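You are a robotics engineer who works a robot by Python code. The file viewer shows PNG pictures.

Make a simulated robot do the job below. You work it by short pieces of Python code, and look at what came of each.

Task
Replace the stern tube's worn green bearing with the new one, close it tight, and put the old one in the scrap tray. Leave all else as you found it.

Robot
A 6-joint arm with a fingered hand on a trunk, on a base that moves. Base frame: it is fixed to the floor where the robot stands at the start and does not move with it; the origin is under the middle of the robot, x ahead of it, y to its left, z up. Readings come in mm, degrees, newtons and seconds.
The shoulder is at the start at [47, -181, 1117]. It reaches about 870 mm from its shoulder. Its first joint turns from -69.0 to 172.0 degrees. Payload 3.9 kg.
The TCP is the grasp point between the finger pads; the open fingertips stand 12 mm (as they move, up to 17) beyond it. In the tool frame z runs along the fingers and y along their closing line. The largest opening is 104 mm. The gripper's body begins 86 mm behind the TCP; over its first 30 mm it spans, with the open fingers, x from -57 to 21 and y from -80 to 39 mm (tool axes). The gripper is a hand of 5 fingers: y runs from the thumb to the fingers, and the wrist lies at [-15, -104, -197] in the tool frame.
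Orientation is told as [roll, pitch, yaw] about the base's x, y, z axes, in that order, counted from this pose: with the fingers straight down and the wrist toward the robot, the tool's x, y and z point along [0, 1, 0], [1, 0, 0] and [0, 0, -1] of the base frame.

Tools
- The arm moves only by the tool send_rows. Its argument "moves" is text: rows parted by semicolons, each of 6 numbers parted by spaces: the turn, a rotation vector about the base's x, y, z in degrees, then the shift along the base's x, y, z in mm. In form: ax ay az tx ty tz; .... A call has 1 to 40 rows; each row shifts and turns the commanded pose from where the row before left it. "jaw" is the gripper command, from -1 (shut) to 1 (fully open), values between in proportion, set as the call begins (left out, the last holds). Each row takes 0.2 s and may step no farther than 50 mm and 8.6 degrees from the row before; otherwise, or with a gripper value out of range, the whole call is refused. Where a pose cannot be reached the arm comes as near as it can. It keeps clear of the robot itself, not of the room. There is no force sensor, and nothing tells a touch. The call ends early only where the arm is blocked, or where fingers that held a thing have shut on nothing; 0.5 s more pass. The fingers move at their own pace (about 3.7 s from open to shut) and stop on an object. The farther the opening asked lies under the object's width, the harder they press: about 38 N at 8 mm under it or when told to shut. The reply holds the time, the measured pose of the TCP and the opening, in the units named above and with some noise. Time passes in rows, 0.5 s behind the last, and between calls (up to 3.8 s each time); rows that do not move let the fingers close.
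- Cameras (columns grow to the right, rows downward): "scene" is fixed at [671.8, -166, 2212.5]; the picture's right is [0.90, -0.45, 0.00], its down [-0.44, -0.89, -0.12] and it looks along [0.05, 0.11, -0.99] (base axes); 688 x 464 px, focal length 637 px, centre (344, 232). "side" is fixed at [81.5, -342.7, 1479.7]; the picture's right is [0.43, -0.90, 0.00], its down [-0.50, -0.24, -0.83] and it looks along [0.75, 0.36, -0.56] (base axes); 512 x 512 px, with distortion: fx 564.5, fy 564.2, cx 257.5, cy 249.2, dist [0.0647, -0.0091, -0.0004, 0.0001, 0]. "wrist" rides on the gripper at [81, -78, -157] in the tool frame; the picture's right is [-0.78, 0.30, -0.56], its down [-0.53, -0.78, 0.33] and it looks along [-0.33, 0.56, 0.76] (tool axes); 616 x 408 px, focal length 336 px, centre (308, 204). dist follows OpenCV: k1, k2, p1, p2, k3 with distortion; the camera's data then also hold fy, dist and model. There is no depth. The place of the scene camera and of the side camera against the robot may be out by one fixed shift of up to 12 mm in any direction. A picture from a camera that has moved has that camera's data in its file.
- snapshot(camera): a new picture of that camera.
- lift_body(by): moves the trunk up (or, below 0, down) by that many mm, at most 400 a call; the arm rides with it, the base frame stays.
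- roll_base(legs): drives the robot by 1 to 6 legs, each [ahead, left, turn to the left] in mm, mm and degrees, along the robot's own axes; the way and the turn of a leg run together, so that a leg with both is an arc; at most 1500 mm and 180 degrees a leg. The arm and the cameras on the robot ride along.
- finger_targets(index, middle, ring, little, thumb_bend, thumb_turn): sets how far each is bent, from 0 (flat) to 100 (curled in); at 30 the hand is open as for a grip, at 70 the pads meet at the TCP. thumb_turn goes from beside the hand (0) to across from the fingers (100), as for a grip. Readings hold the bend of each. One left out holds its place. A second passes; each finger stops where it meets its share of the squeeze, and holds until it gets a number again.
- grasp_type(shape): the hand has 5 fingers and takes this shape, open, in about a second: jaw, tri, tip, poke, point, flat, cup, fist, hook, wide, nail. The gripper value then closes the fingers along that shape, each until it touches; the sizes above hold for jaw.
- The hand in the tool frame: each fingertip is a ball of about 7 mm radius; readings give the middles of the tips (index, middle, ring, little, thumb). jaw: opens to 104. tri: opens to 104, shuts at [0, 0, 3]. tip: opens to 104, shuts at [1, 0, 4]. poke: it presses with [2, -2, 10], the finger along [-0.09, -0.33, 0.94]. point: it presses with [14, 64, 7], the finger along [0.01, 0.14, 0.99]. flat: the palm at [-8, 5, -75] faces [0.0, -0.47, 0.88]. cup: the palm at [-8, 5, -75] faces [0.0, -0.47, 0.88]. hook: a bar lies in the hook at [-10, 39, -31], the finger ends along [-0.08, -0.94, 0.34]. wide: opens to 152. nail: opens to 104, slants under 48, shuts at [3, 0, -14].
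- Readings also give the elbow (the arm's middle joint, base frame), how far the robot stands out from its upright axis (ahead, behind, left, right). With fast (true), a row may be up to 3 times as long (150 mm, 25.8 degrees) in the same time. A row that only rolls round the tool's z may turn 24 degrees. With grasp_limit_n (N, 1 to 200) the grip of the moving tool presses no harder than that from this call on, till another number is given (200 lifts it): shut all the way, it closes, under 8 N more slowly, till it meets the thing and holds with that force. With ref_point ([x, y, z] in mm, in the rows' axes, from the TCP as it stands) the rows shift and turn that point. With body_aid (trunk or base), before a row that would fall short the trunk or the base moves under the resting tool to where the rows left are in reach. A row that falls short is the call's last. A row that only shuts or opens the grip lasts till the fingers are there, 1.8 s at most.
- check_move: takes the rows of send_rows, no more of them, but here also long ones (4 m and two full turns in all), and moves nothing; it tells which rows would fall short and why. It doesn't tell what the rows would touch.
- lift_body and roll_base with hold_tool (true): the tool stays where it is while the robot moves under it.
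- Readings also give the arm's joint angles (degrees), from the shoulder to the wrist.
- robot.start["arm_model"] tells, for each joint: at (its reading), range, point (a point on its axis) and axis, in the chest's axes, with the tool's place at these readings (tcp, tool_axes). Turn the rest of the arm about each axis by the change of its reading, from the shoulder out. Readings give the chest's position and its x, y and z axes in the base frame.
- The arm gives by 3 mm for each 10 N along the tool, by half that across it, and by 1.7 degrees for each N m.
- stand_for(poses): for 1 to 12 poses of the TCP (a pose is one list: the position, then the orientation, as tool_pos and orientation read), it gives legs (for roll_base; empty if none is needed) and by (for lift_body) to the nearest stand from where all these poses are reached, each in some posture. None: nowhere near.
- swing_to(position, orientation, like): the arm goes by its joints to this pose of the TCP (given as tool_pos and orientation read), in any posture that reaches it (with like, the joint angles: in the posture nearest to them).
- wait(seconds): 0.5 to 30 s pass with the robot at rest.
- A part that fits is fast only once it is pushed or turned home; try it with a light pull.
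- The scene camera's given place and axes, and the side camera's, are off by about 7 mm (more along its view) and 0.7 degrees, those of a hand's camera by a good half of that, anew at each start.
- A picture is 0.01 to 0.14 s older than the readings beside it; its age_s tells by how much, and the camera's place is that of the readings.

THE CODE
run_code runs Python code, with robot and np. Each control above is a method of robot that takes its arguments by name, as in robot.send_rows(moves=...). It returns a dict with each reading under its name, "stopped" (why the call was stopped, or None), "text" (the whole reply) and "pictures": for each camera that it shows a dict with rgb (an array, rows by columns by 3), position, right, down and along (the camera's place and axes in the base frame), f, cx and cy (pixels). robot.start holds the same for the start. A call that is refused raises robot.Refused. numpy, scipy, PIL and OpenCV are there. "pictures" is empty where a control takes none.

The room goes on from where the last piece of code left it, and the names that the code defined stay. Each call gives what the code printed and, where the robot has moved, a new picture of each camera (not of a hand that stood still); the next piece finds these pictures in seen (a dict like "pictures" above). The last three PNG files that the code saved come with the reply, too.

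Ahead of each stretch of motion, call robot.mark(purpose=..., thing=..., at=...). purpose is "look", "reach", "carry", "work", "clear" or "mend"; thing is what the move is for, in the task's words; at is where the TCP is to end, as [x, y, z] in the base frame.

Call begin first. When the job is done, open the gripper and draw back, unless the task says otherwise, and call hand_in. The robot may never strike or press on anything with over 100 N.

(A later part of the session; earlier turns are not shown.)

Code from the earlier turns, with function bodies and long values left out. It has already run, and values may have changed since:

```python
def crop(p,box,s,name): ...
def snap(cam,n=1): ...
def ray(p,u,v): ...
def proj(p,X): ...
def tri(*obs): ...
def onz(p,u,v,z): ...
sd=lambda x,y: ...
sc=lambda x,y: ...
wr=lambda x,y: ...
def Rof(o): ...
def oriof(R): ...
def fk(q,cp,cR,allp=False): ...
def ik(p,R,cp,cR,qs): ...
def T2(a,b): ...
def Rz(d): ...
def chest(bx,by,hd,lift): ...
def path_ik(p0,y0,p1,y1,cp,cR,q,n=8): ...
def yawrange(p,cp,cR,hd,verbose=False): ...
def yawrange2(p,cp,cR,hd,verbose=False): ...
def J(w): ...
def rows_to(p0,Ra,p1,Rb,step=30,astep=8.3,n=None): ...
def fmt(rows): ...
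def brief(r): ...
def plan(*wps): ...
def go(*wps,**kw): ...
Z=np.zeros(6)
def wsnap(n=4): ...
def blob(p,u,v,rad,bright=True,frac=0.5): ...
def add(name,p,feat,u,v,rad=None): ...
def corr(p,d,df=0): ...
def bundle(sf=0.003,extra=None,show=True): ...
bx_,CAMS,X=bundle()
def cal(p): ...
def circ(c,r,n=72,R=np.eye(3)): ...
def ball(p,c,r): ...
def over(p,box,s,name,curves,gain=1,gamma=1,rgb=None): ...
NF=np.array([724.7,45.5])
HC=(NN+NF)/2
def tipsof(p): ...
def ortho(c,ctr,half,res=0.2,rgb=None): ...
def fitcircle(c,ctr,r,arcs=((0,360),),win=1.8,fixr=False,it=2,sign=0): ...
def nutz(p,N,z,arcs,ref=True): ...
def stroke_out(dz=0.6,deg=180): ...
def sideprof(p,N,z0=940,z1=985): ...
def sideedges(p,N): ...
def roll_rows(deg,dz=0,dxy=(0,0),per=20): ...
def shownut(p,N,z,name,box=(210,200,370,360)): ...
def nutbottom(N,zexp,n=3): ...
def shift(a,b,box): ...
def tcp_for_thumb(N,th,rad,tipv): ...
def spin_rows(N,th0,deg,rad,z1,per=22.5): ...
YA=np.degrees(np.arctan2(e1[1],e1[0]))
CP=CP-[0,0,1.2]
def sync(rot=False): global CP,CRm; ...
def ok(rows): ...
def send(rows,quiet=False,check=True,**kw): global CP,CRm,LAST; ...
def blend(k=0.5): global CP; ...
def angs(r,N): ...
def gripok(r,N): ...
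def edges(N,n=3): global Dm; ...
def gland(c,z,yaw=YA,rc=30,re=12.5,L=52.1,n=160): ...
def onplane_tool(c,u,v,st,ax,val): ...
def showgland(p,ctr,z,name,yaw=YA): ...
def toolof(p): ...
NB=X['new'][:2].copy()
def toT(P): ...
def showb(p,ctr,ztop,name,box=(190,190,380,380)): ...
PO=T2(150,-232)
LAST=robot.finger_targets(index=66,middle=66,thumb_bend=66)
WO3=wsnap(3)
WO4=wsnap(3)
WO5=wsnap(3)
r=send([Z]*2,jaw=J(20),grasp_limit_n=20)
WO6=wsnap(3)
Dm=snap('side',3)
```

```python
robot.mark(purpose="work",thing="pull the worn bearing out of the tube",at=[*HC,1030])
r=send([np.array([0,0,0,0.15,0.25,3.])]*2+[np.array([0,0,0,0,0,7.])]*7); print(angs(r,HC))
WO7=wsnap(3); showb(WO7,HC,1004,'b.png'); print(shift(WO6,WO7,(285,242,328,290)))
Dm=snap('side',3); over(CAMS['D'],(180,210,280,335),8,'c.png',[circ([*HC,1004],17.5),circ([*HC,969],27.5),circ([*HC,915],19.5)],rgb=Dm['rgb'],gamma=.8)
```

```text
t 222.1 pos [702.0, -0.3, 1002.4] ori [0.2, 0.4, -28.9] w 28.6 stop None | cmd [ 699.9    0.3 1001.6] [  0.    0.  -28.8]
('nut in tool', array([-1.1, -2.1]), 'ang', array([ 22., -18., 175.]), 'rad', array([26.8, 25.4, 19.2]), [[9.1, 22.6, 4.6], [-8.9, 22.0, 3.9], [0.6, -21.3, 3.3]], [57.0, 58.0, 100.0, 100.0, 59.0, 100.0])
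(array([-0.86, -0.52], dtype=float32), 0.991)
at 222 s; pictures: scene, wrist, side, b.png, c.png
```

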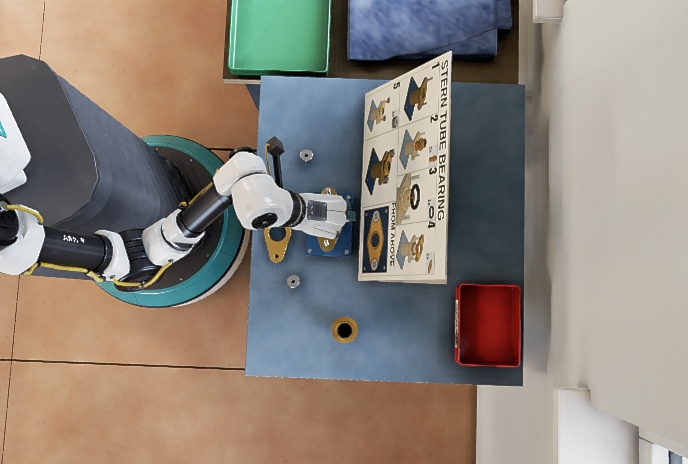

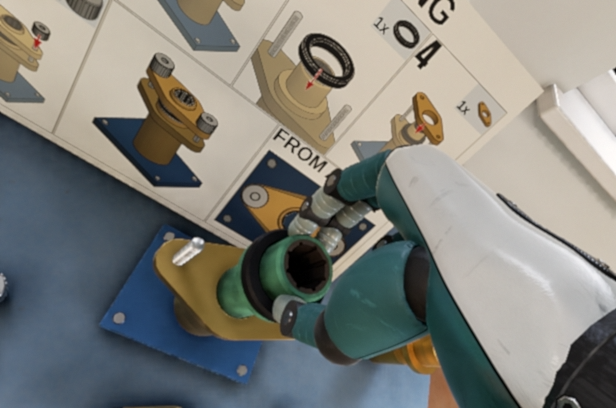

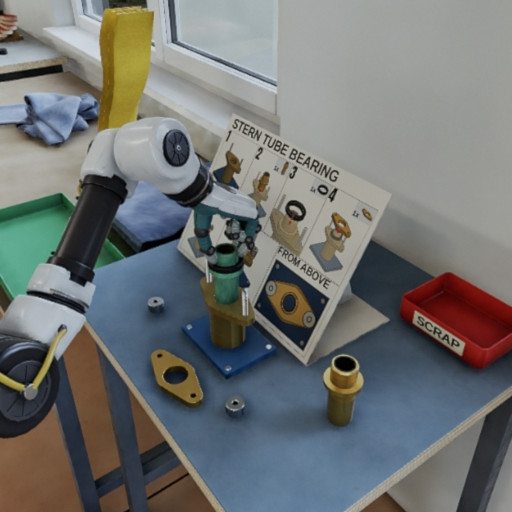

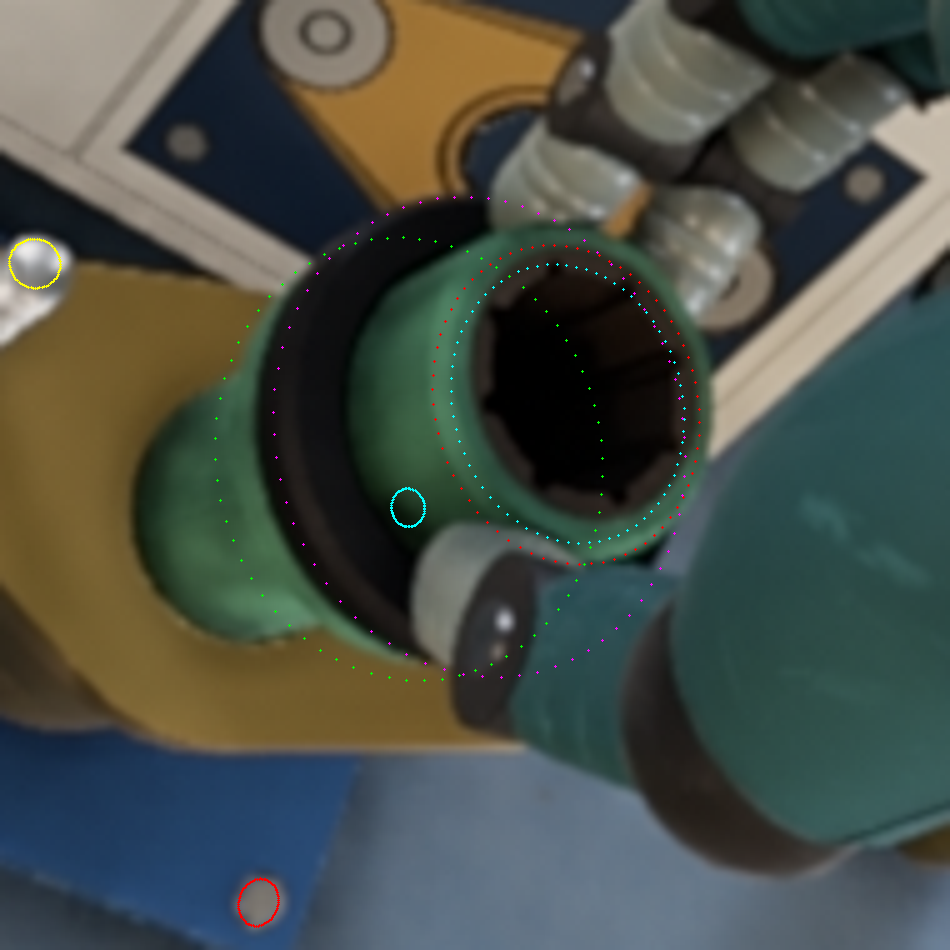

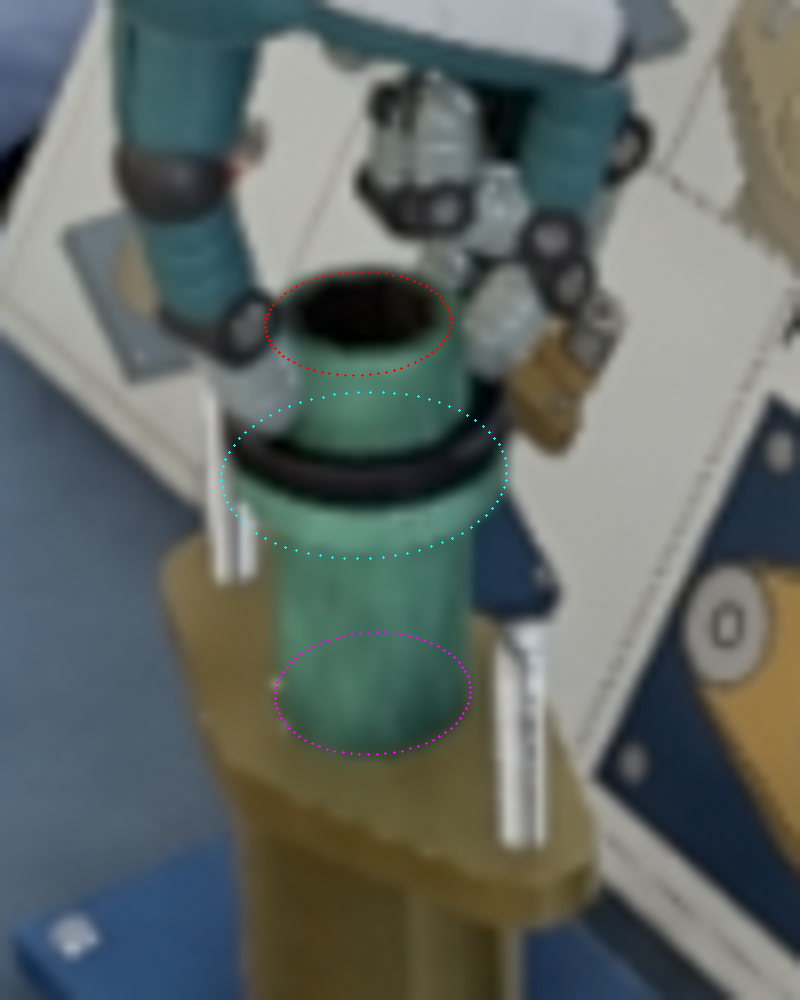

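```python
blend(0.5)
wps=[([*HC,1022],YA,7),([*HC,1062],YA,16),([*T2(35,-70),1066],-36,20),([*T2(120,-190),1052],-46,26),([*PO,1010],-50,24),([*PO,940],-50,22),([*PO,927],-50,6)]
print(ok(plan(*wps)))
robot.mark(purpose="carry",thing="worn green bearing with its ring, to the bench",at=[*PO,920])
r=go(*wps); print(angs(r,PO))
WO8=wsnap(3); showb(WO8,PO,930,'b.png'); print(shift(WO6,WO8,(285,242,328,290)))
def sideb(ctr,ztop,name,extra=[]):
    global Dm
    Dm=snap('side',4); uv=proj(CAMS['D'],[*ctr,ztop-50])[0].astype(int)
    over(CAMS['D'],(uv[0]-45,uv[1]-55,uv[0]+45,uv[1]+55),9,name,[circ([*ctr,ztop],17.5),circ([*ctr,ztop-35],27.5),circ([*ctr,ztop-102],19.3)]+extra,rgb=Dm['rgb'],gamma=.8)
sideb(PO,930,'c.png',[circ([*PO,820],19.3)])
```

```text
(True, 'every row is in reach')
t 228.2 pos [718.6, -275.9, 927.4] ori [-0.2, 0.0, -50.3] w 29.9 stop None | cmd [ 719.4 -275.8  927. ] [  0.   0. -50.]
('nut in tool', array([0.7, 0.4]), 'ang', array([  21.,  -19., -180.]), 'rad', array([23.7, 24.5, 21.7]), [[9.1, 22.6, 4.6], [-7.4, 23.5, 4.3], [0.6, -21.3, 3.3]], [58.0, 58.0, 100.0, 100.0, 58.0, 100.0])
(array([-0.37, -0.47], dtype=float32), 0.947)
at 228 s; pictures: scene, wrist, side, b.png, c.png
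```

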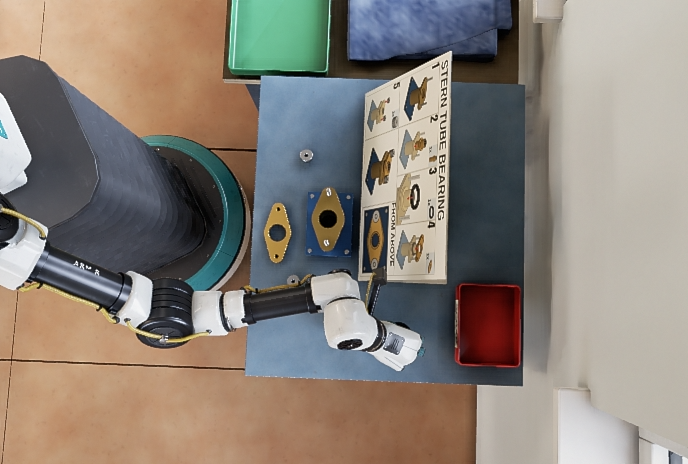

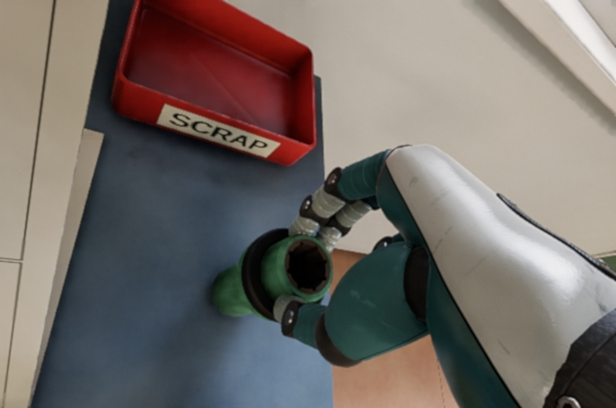

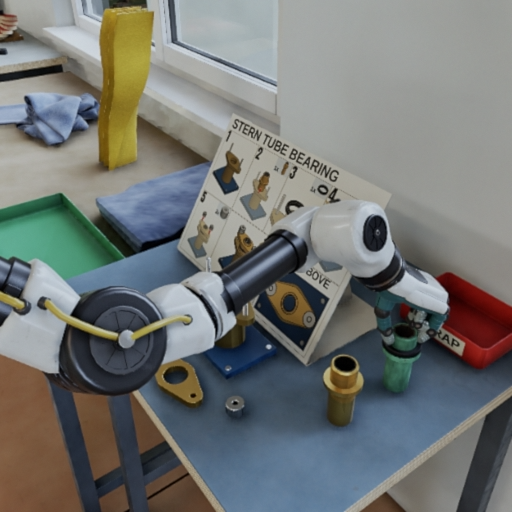

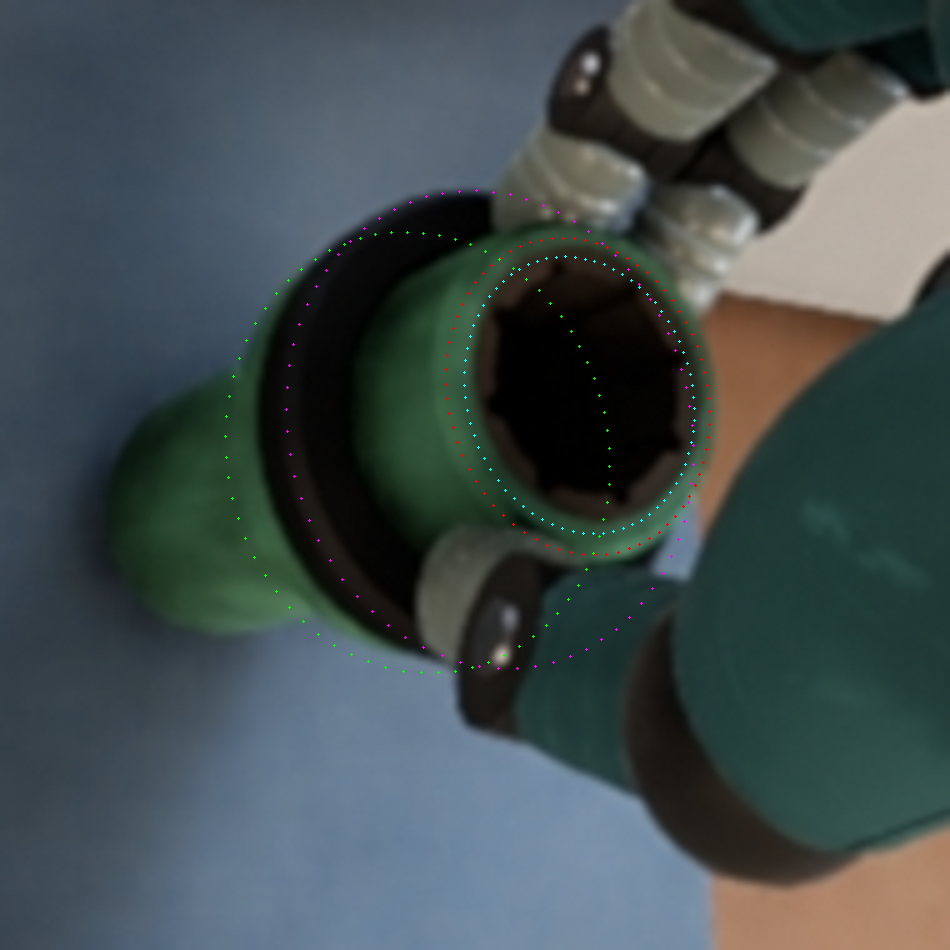

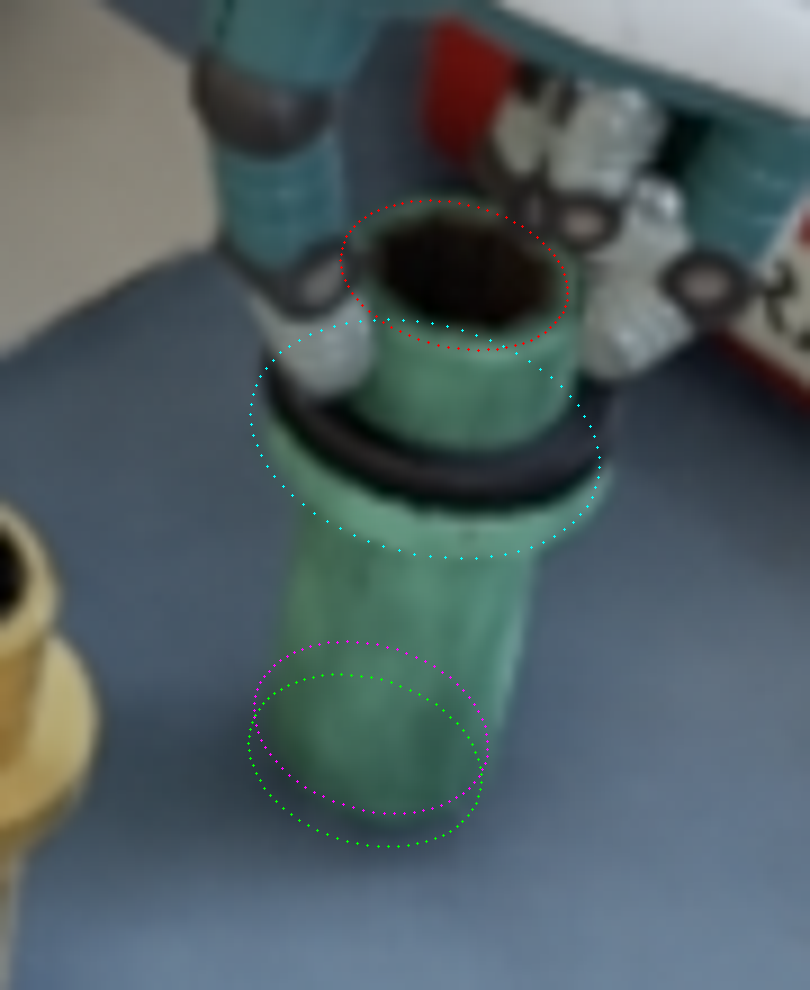

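```python
blend(0.5)
r=go(([*(PO+[0.4,-0.8]),918.6],-50,3))
robot.mark(purpose="clear",thing="worn green bearing",at=[*PO,948])
r=send([Z],jaw=J(48)); WO9=wsnap(3); showb(WO9,PO,923.5,'a.png')
robot.mark(purpose="reach",thing="new bearing",at=[*NB,916])
r=go(([*PO,946],-50,10),([*(PO*.15+NB*.85),950],-50,25),([*NB,938],-50,9)); print(angs(r,NB))
WB0=wsnap(3); showb(WB0,NB,923.5,'b.png'); sideb(NB,923.5,'c.png')
```

```text
t 229.0 pos [719.1, -278.3, 921.0] ori [-0.2, -0.1, -50.3] w 29.5 stop None | cmd [ 719.8 -276.6  918.6] [  0.   0. -50.]
t 230.4 pos [719.0, -276.5, 918.8] ori [-0.2, -0.1, -50.3] w 48.6 stop None | cmd [ 719.8 -276.6  918.6] [  0.   0. -50.]
t 233.5 pos [628.2, -217.8, 938.5] ori [-0.1, -0.1, -50.3] w 48.3 stop None | cmd [ 628.7 -218.4  938. ] [  0.   0. -50.]
('nut in tool', array([0. , 0.8]), 'ang', array([  17.,  -15., -179.]), 'rad', array([31.6, 30.7, 32.8]), [[9.2, 31.0, 3.2], [-7.8, 30.5, 3.8], [-0.8, -32.0, 2.6]], [51.0, 52.0, 95.0, 96.0, 51.0, 100.0])
at 234 s; pictures: scene, wrist, side, a.png, b.png, c.png
```

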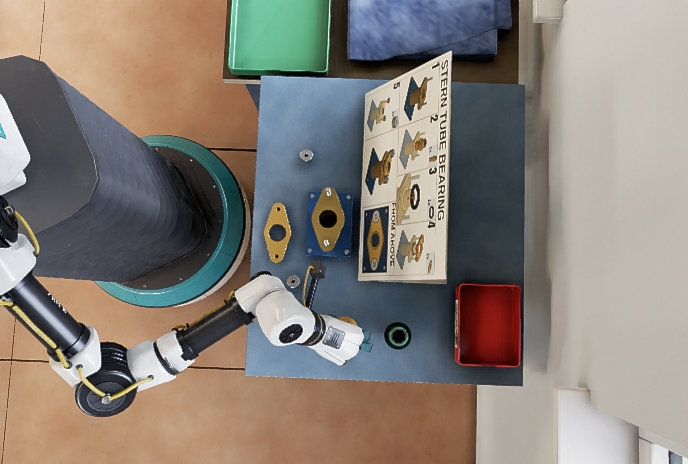

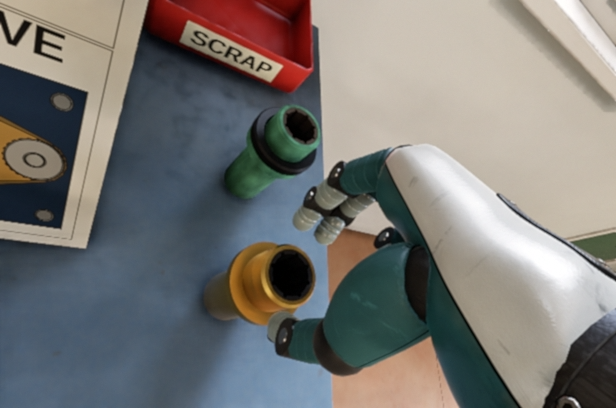

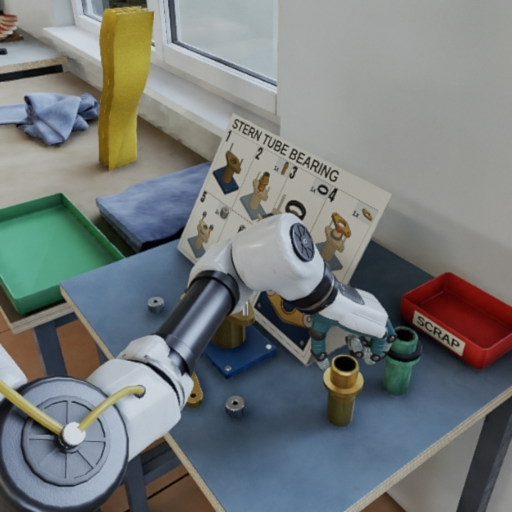

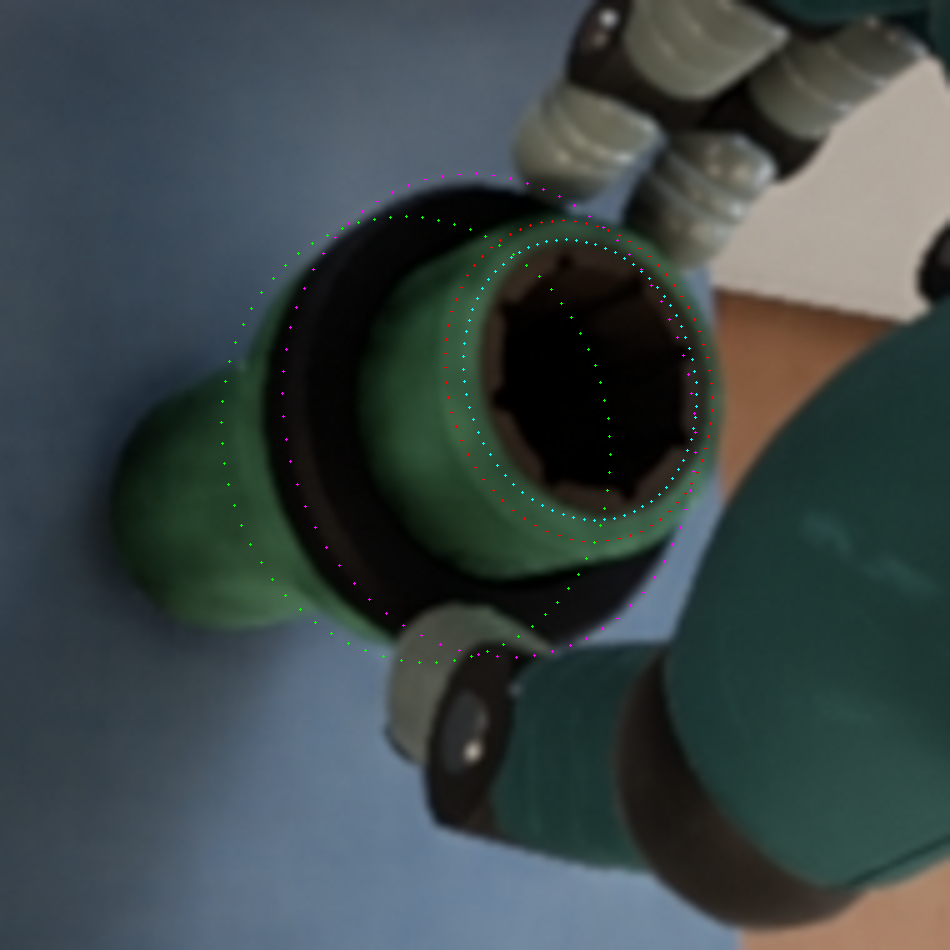

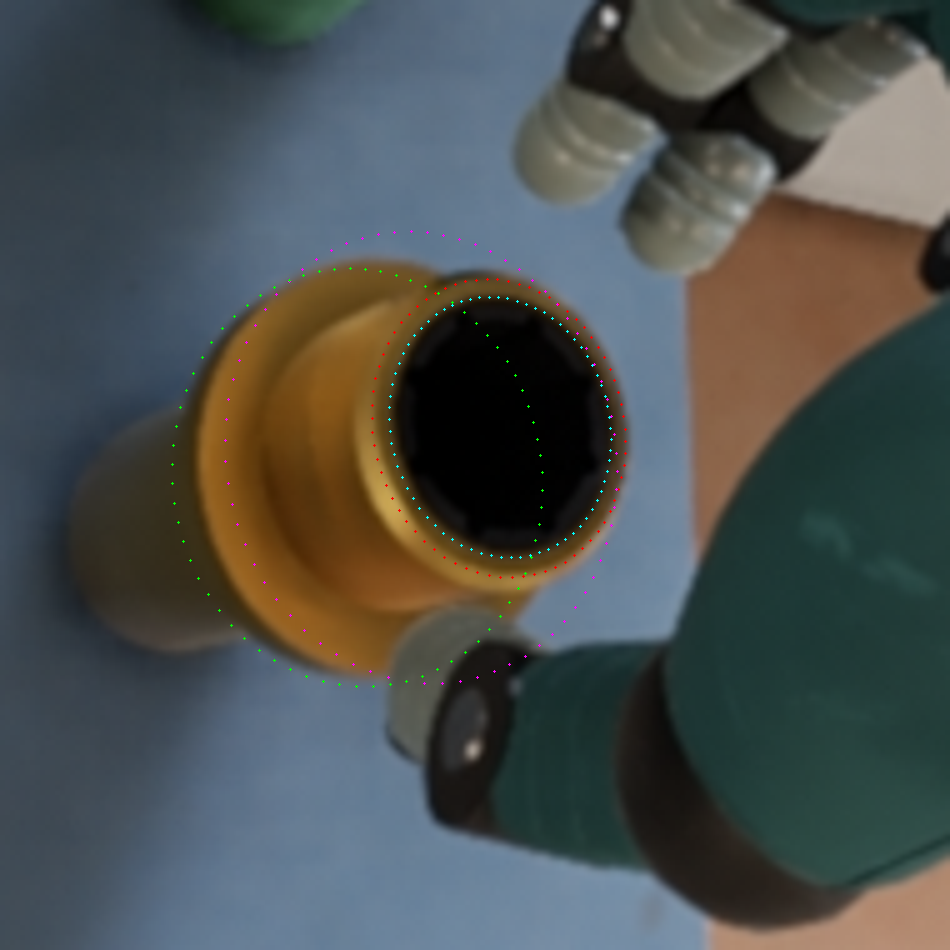

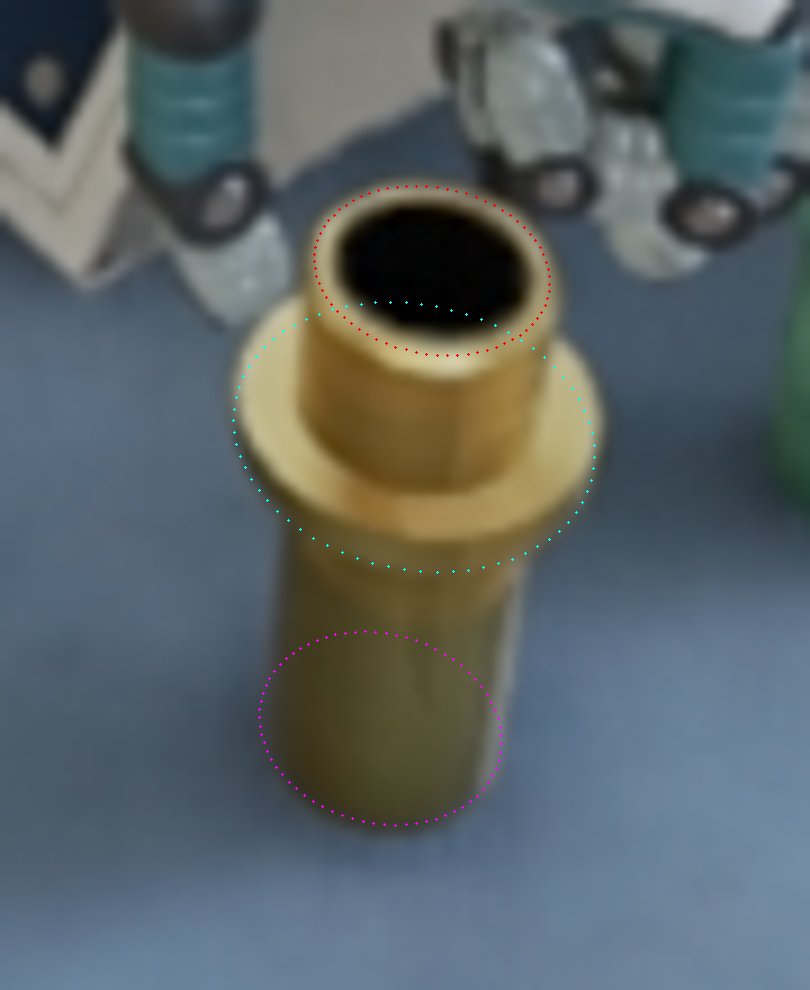

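```python
print(LAST['joint angles'])
blend(0.5)
r=go(([*NB,922],-50,8),([*NB,916.5],-50,3),jaw=J(45))
r=send([Z],jaw=J(35)); print(angs(r,NB))
r=send([Z]*2,jaw=J(20),grasp_limit_n=20); print(angs(r,NB))
WB1=wsnap(3); showb(WB1,NB,923.5,'a.png')
t=np.array(r['fingertips'])
if abs(t[0,1]-t[1,1])<3:
    robot.mark(purpose="carry",thing="new bearing, into the stern tube",at=[*HC,943])
    r=go(([*NB,932],-52,4)); print(angs(r,NB))
    WB2=wsnap(3); showb(WB2,NB,939,'b.png'); sideb(NB,939,'c.png'); print(shift(WB1,WB2,(285,238,335,290)))
```

```text
[-6.7, 51.4, 0.0, 97.2, 18.2, -68.4, 62.7]
t 234.8 pos [630.7, -219.2, 916.0] ori [-0.1, -0.1, -50.3] w 44.8 stop None | cmd [ 628.7 -218.4  916.5] [  0.   0. -50.]
t 235.8 pos [630.2, -219.2, 915.9] ori [-0.2, -0.1, -50.3] w 36.1 stop None | cmd [ 628.7 -218.4  916.5] [  0.   0. -50.]
('nut in tool', array([-0.6, -1.6]), 'ang', array([ 21., -18., 179.]), 'rad', array([27.4, 27.4, 22.8]), [[9.2, 24.0, 3.2], [-8.9, 24.5, 3.6], [-0.4, -24.4, 2.4]], [57.0, 57.0, 96.0, 97.0, 56.0, 100.0])
t 237.2 pos [628.5, -219.3, 915.1] ori [-0.1, -0.1, -50.3] w 30.2 stop None | cmd [ 628.7 -218.4  916.5] [  0.   0. -50.]
('nut in tool', array([ 0.7, -0.6]), 'ang', array([  17.,  -24., -177.]), 'rad', array([23.9, 24.7, 22.2]), [[7.9, 22.2, 3.7], [-9.4, 21.9, 2.6], [-0.5, -22.8, 3.7]], [59.0, 59.0, 100.0, 100.0, 58.0, 100.0])
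t 238.4 pos [628.5, -219.6, 928.9] ori [-0.1, 0.3, -52.1] w 29.5 stop None | cmd [ 628.7 -218.4  932. ] [  0.   0. -52.]
('nut in tool', array([ 0.9, -0.8]), 'ang', array([  19.,  -21., -176.]), 'rad', array([24.6, 24.4, 22. ]), [[9.0, 22.4, 3.0], [-7.9, 21.9, 3.4], [-0.5, -22.8, 3.7]], [58.0, 59.0, 100.0, 100.0, 58.0, 100.0])
(array([-0.92, -0.54], dtype=float32), 0.996)
at 238 s; pictures: scene, wrist, side, a.png, b.png, c.png
```

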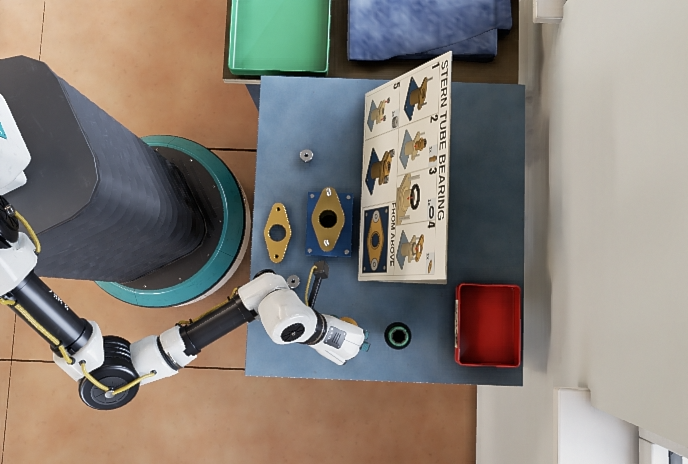

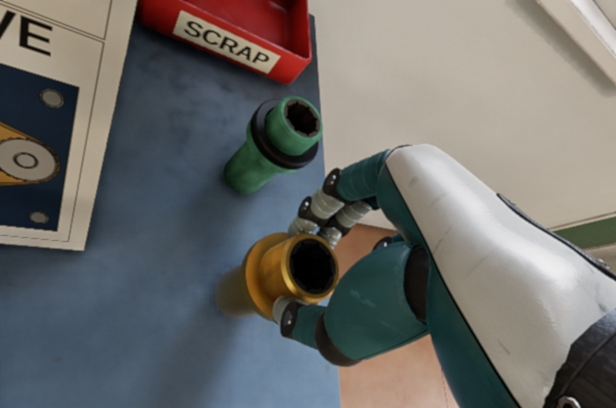

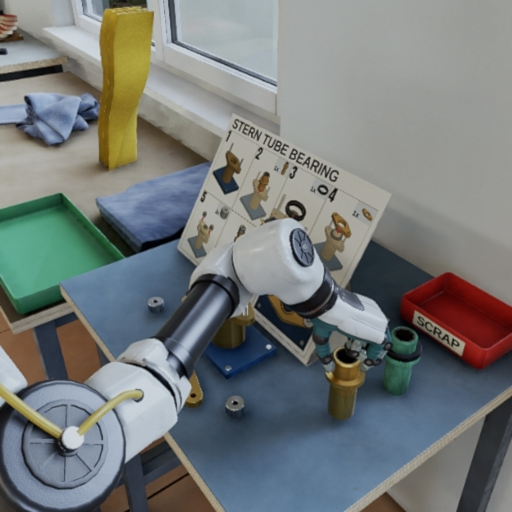

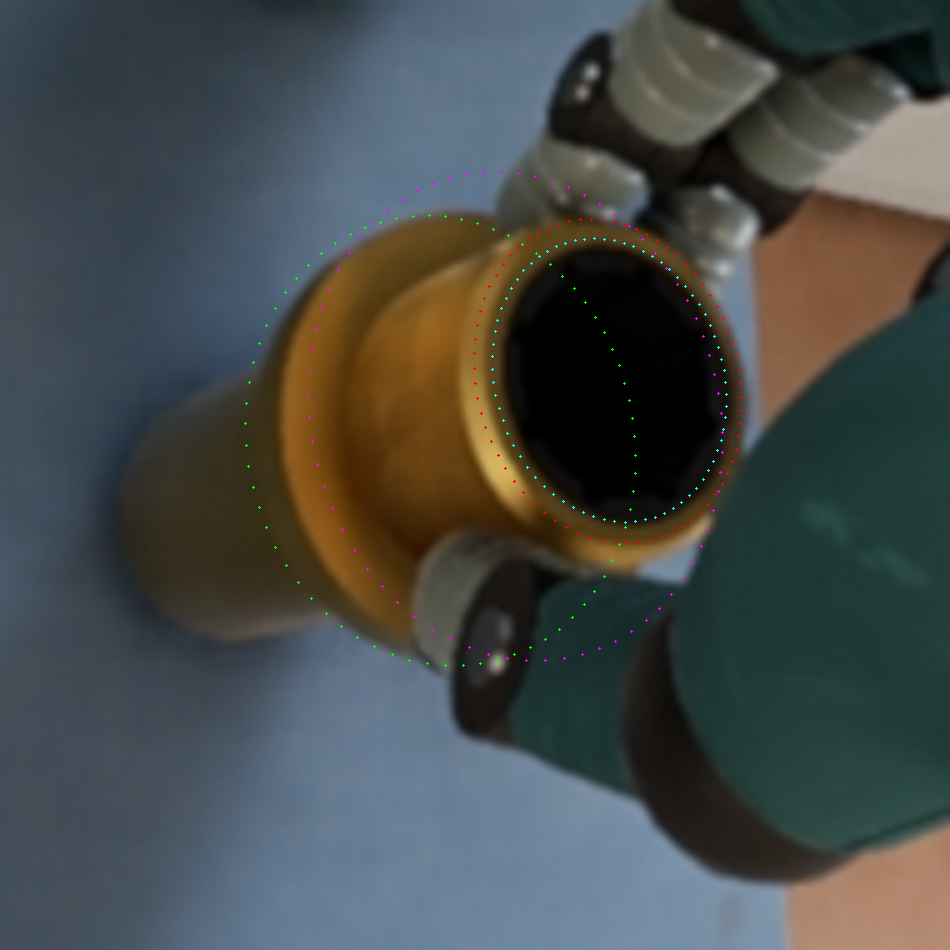

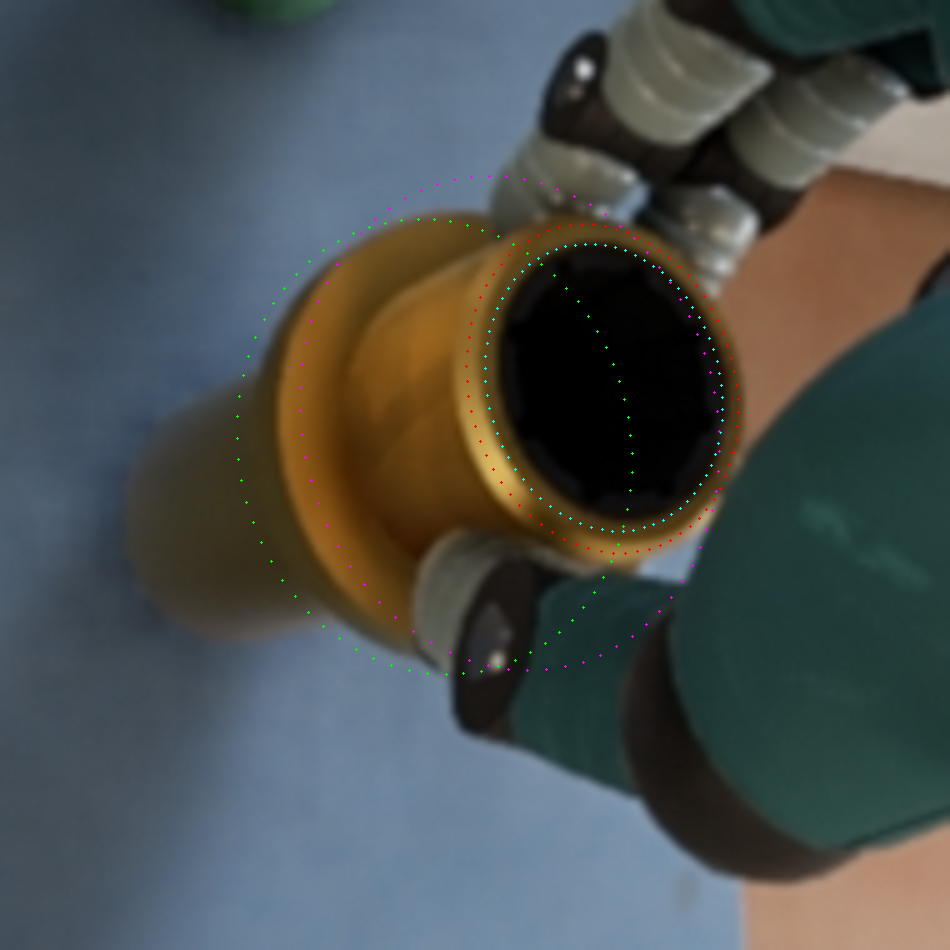

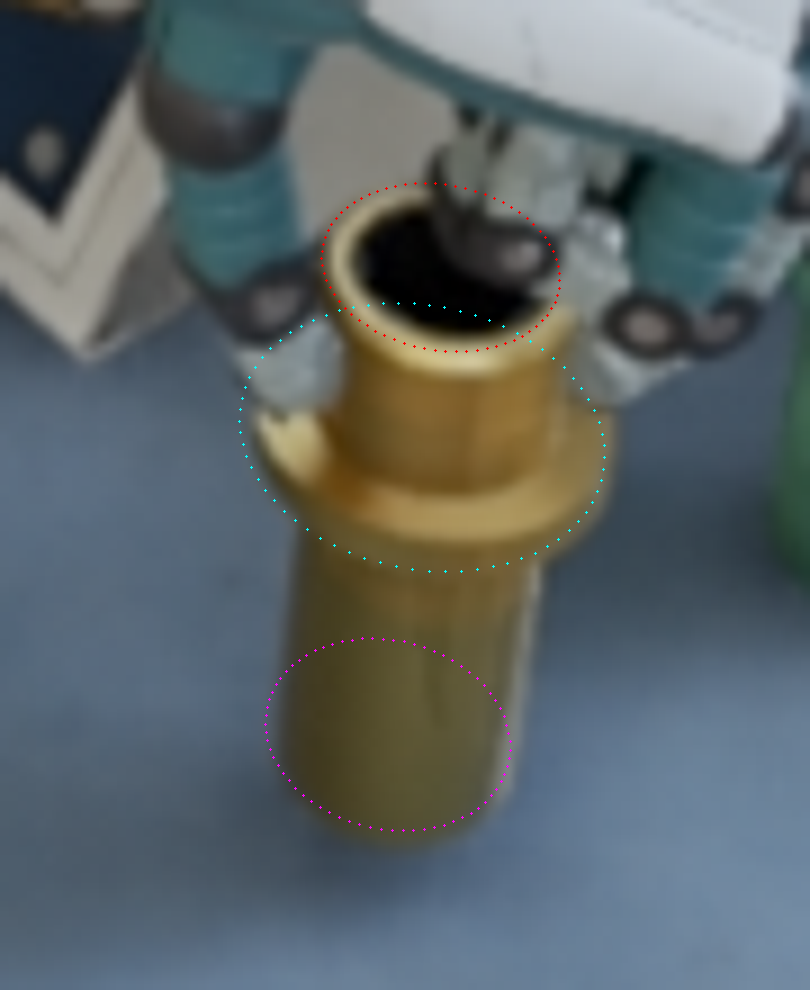

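```python
blend(0.5)
wps=[([*T2(42,-215),975],-56,18),([*T2(28,-140),1050],-54,28),([*T2(12,-70),1070],-45,26),([*T2(0,-6),1066],-36,22),([*HC,1030],-33,14),([*HC,1017],-33,5)]
r=go(*wps); print(angs(r,HC))
def showins(zb,ctr=None):
    global WI
    ctr=HC if ctr is None else ctr
    WI=wsnap(4); c=cal(WI)
    over(c,(150,220,350,370),6,'a.png',[circ([*ctr,zb],19.3),circ([*HC,915],20),circ([*ctr,zb+103.5],15.3),circ([*NF,961],3),circ([*NF,915],4),circ(X['s2'],4)],gamma=.7)
    D=snap('side',6); over(CAMS['D'],(190,225,270,325),10,'c.png',[circ([*ctr,zb],19.3),circ([*HC,915],20),circ([*ctr,zb+103.5],15.3),circ([*ctr,zb+68.5],27.5)],rgb=D['rgb'],gamma=.7)
    return D
Di=showins(921.5); print(toolof(WI)[0].round(1))
```

```text
t 243.1 pos [702.2, 0.5, 1019.2] ori [0.1, 0.1, -33.2] w 29.5 stop None | cmd [ 699.6   -0.2 1017. ] [  0.   0. -33.]
('nut in tool', array([-2. , -1.8]), 'ang', array([ 24., -14., 172.]), 'rad', array([26.6, 24.4, 21.2]), [[9.0, 22.4, 3.0], [-7.9, 21.9, 3.4], [0.9, -22.8, 3.1]], [58.0, 59.0, 100.0, 100.0, 58.0, 100.0])
[ 700.5   -3.1 1019.1]
at 243 s; pictures: scene, wrist, side, a.png, c.png
```

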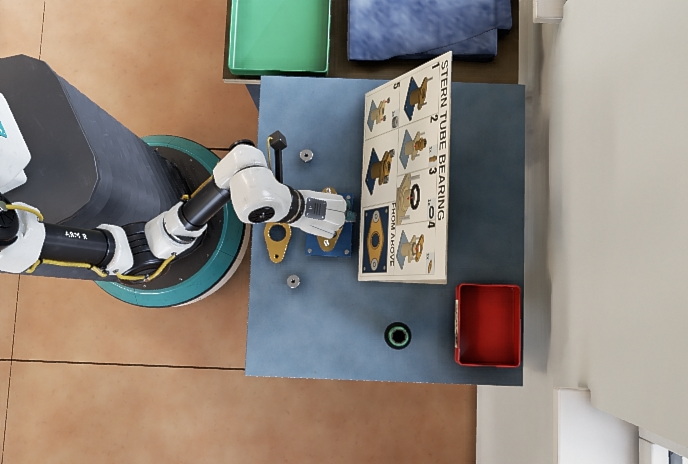

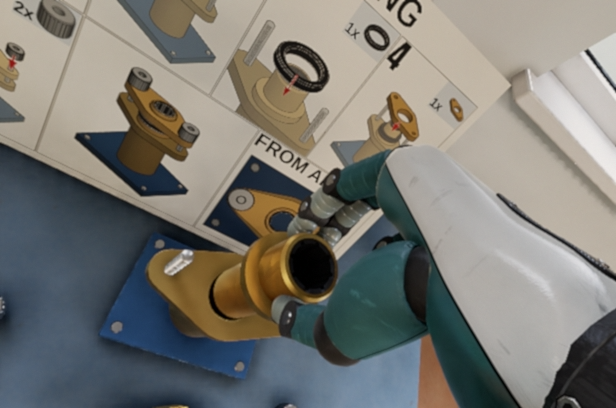

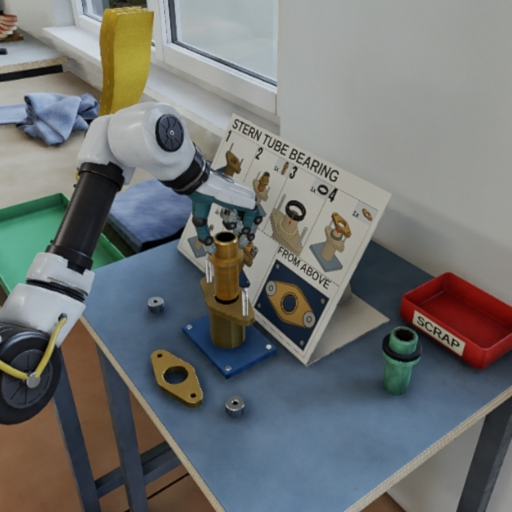

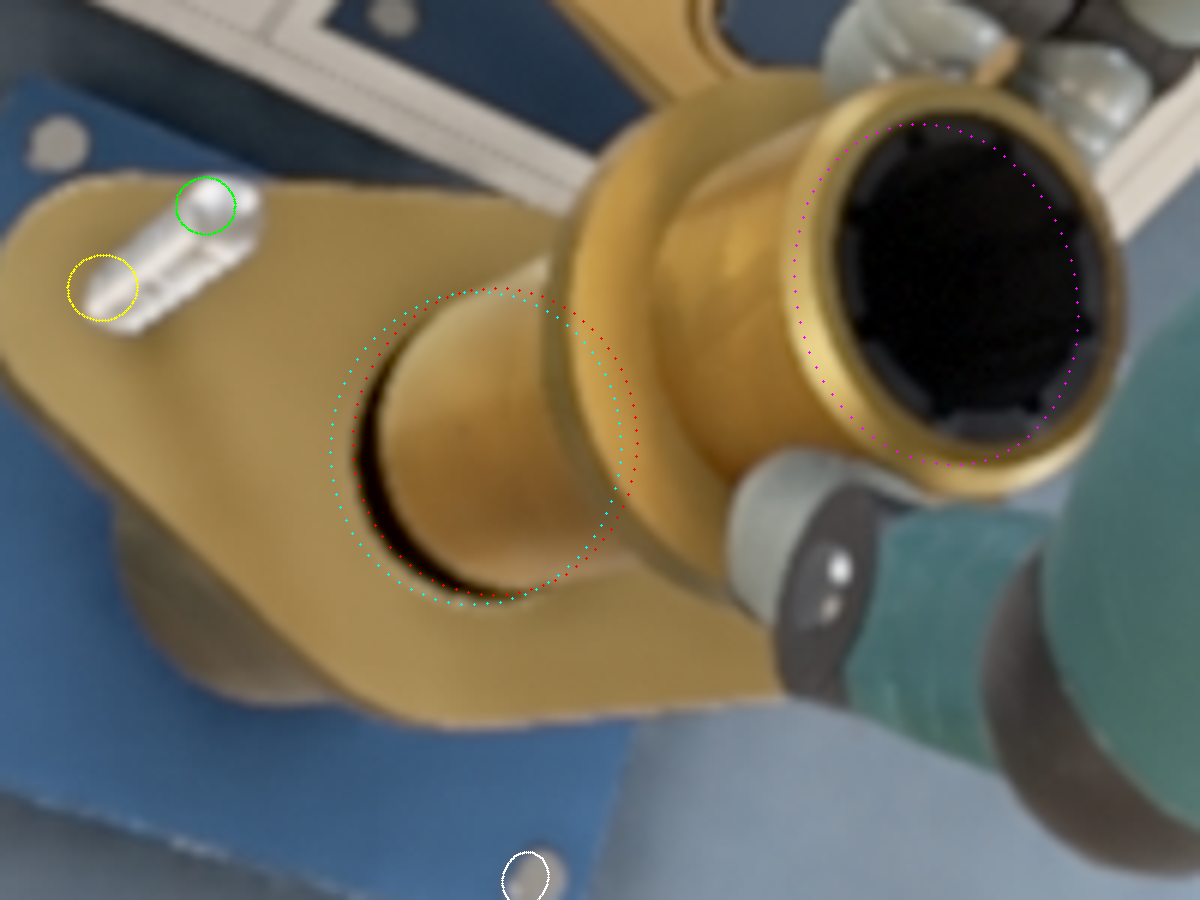

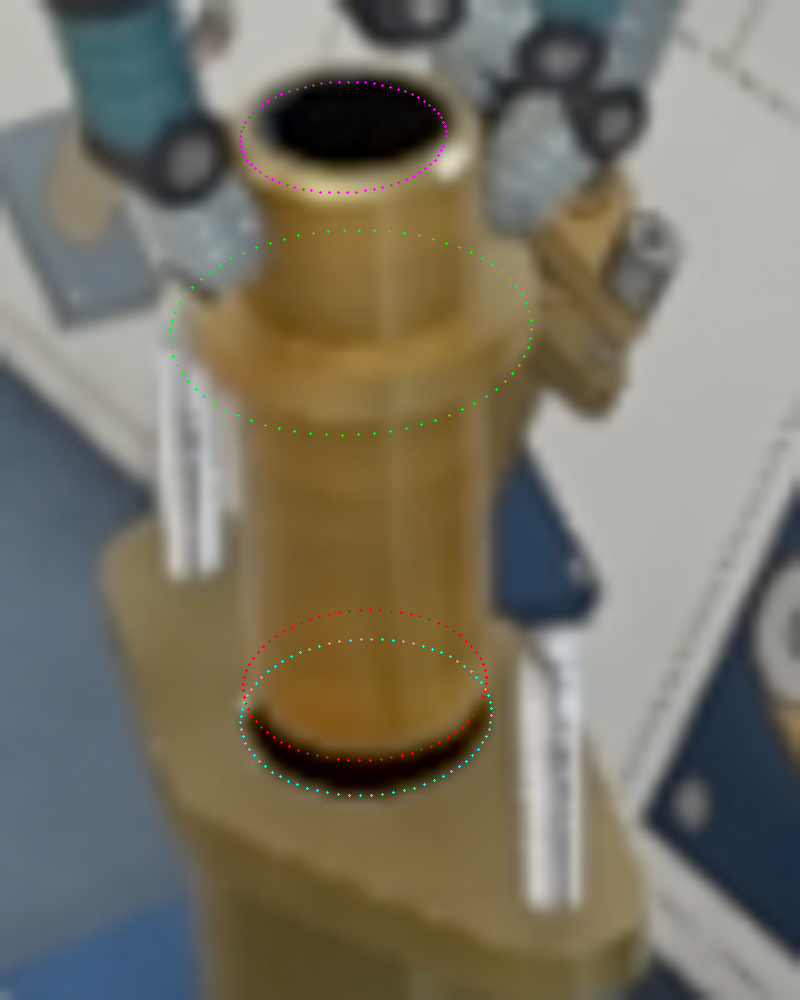

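```python
r=send([np.array([0,0,0,0,0,-z]) for z in (1.5,1.5,1.2,1.0,.8)])
Di=showins(916.5); print(toolof(WI)[0].round(1))
```

```text
t 244.4 pos [700.0, -0.7, 1014.3] ori [0.1, 0.1, -33.2] w 29.5 stop None | cmd [ 699.6   -0.2 1011. ] [  0.   0. -33.]
[ 700.5   -0.4 1014.8]
at 244 s; pictures: scene, wrist, side, a.png, c.png
```

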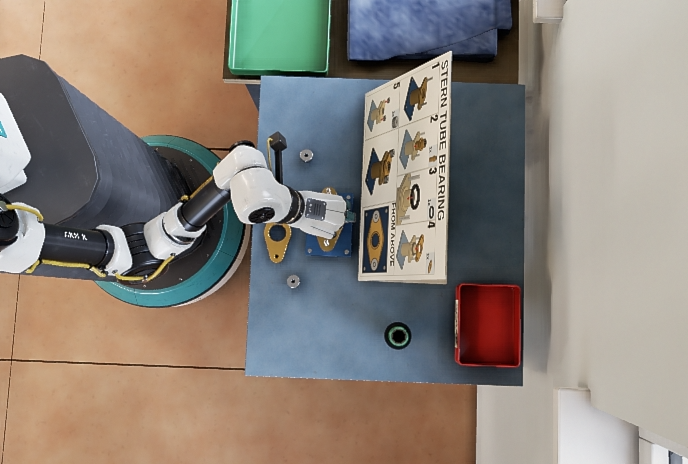

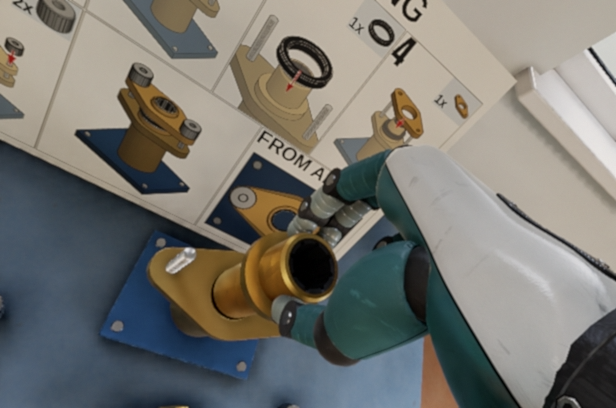

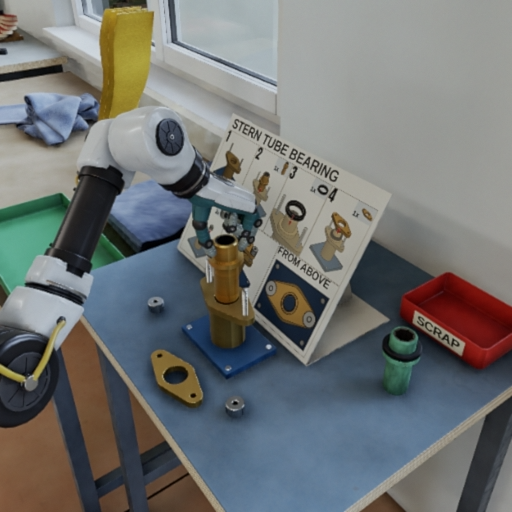

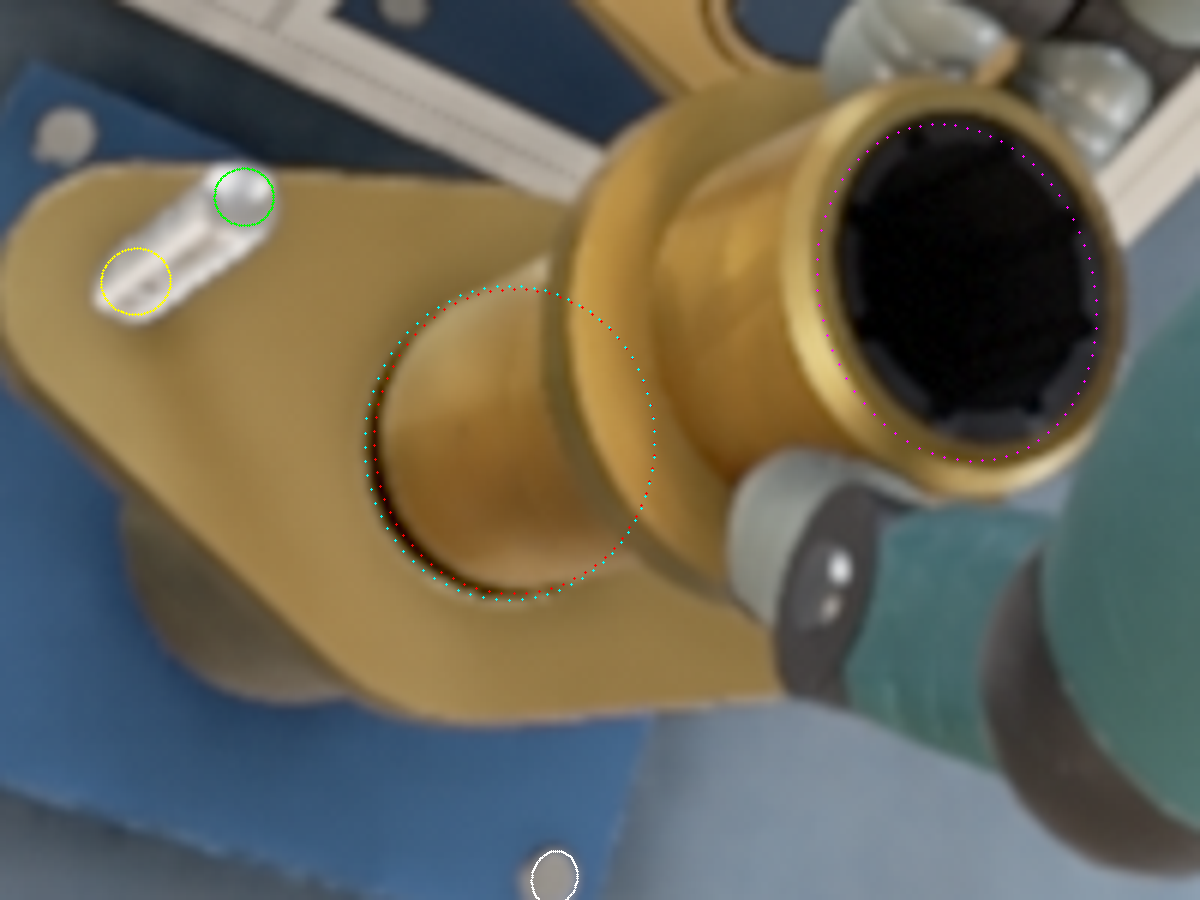

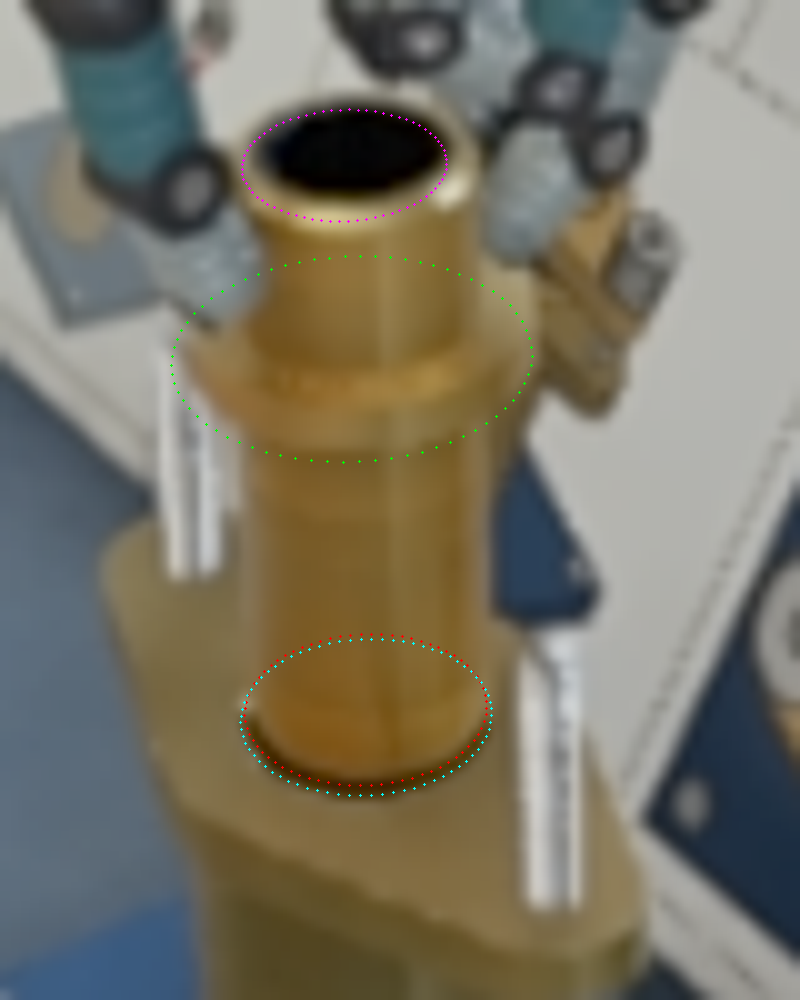

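```python
CP[2]=1014.3
r=send([np.array([0,0,0,-.3,.4,-1.])]+[np.array([0,0,0,0,0,-z]) for z in (1.5,1.5,2)]+[np.array([0,0,0,-.4,.4,-3.])]*2)
Di=showins(905); print(toolof(WI)[0].round(1),shift(WB2,WI,(285,238,335,290)))
```

```text
t 246.0 pos [699.4, 1.0, 1000.6] ori [0.1, 0.0, -33.2] w 29.4 stop None | cmd [ 698.5    1.  1002.3] [  0.   0. -33.]
[ 699.6    1.3 1001.5] (array([-0.92,  0.09], dtype=float32), 0.971)
at 246 s; pictures: scene, wrist, side, a.png, c.png
```

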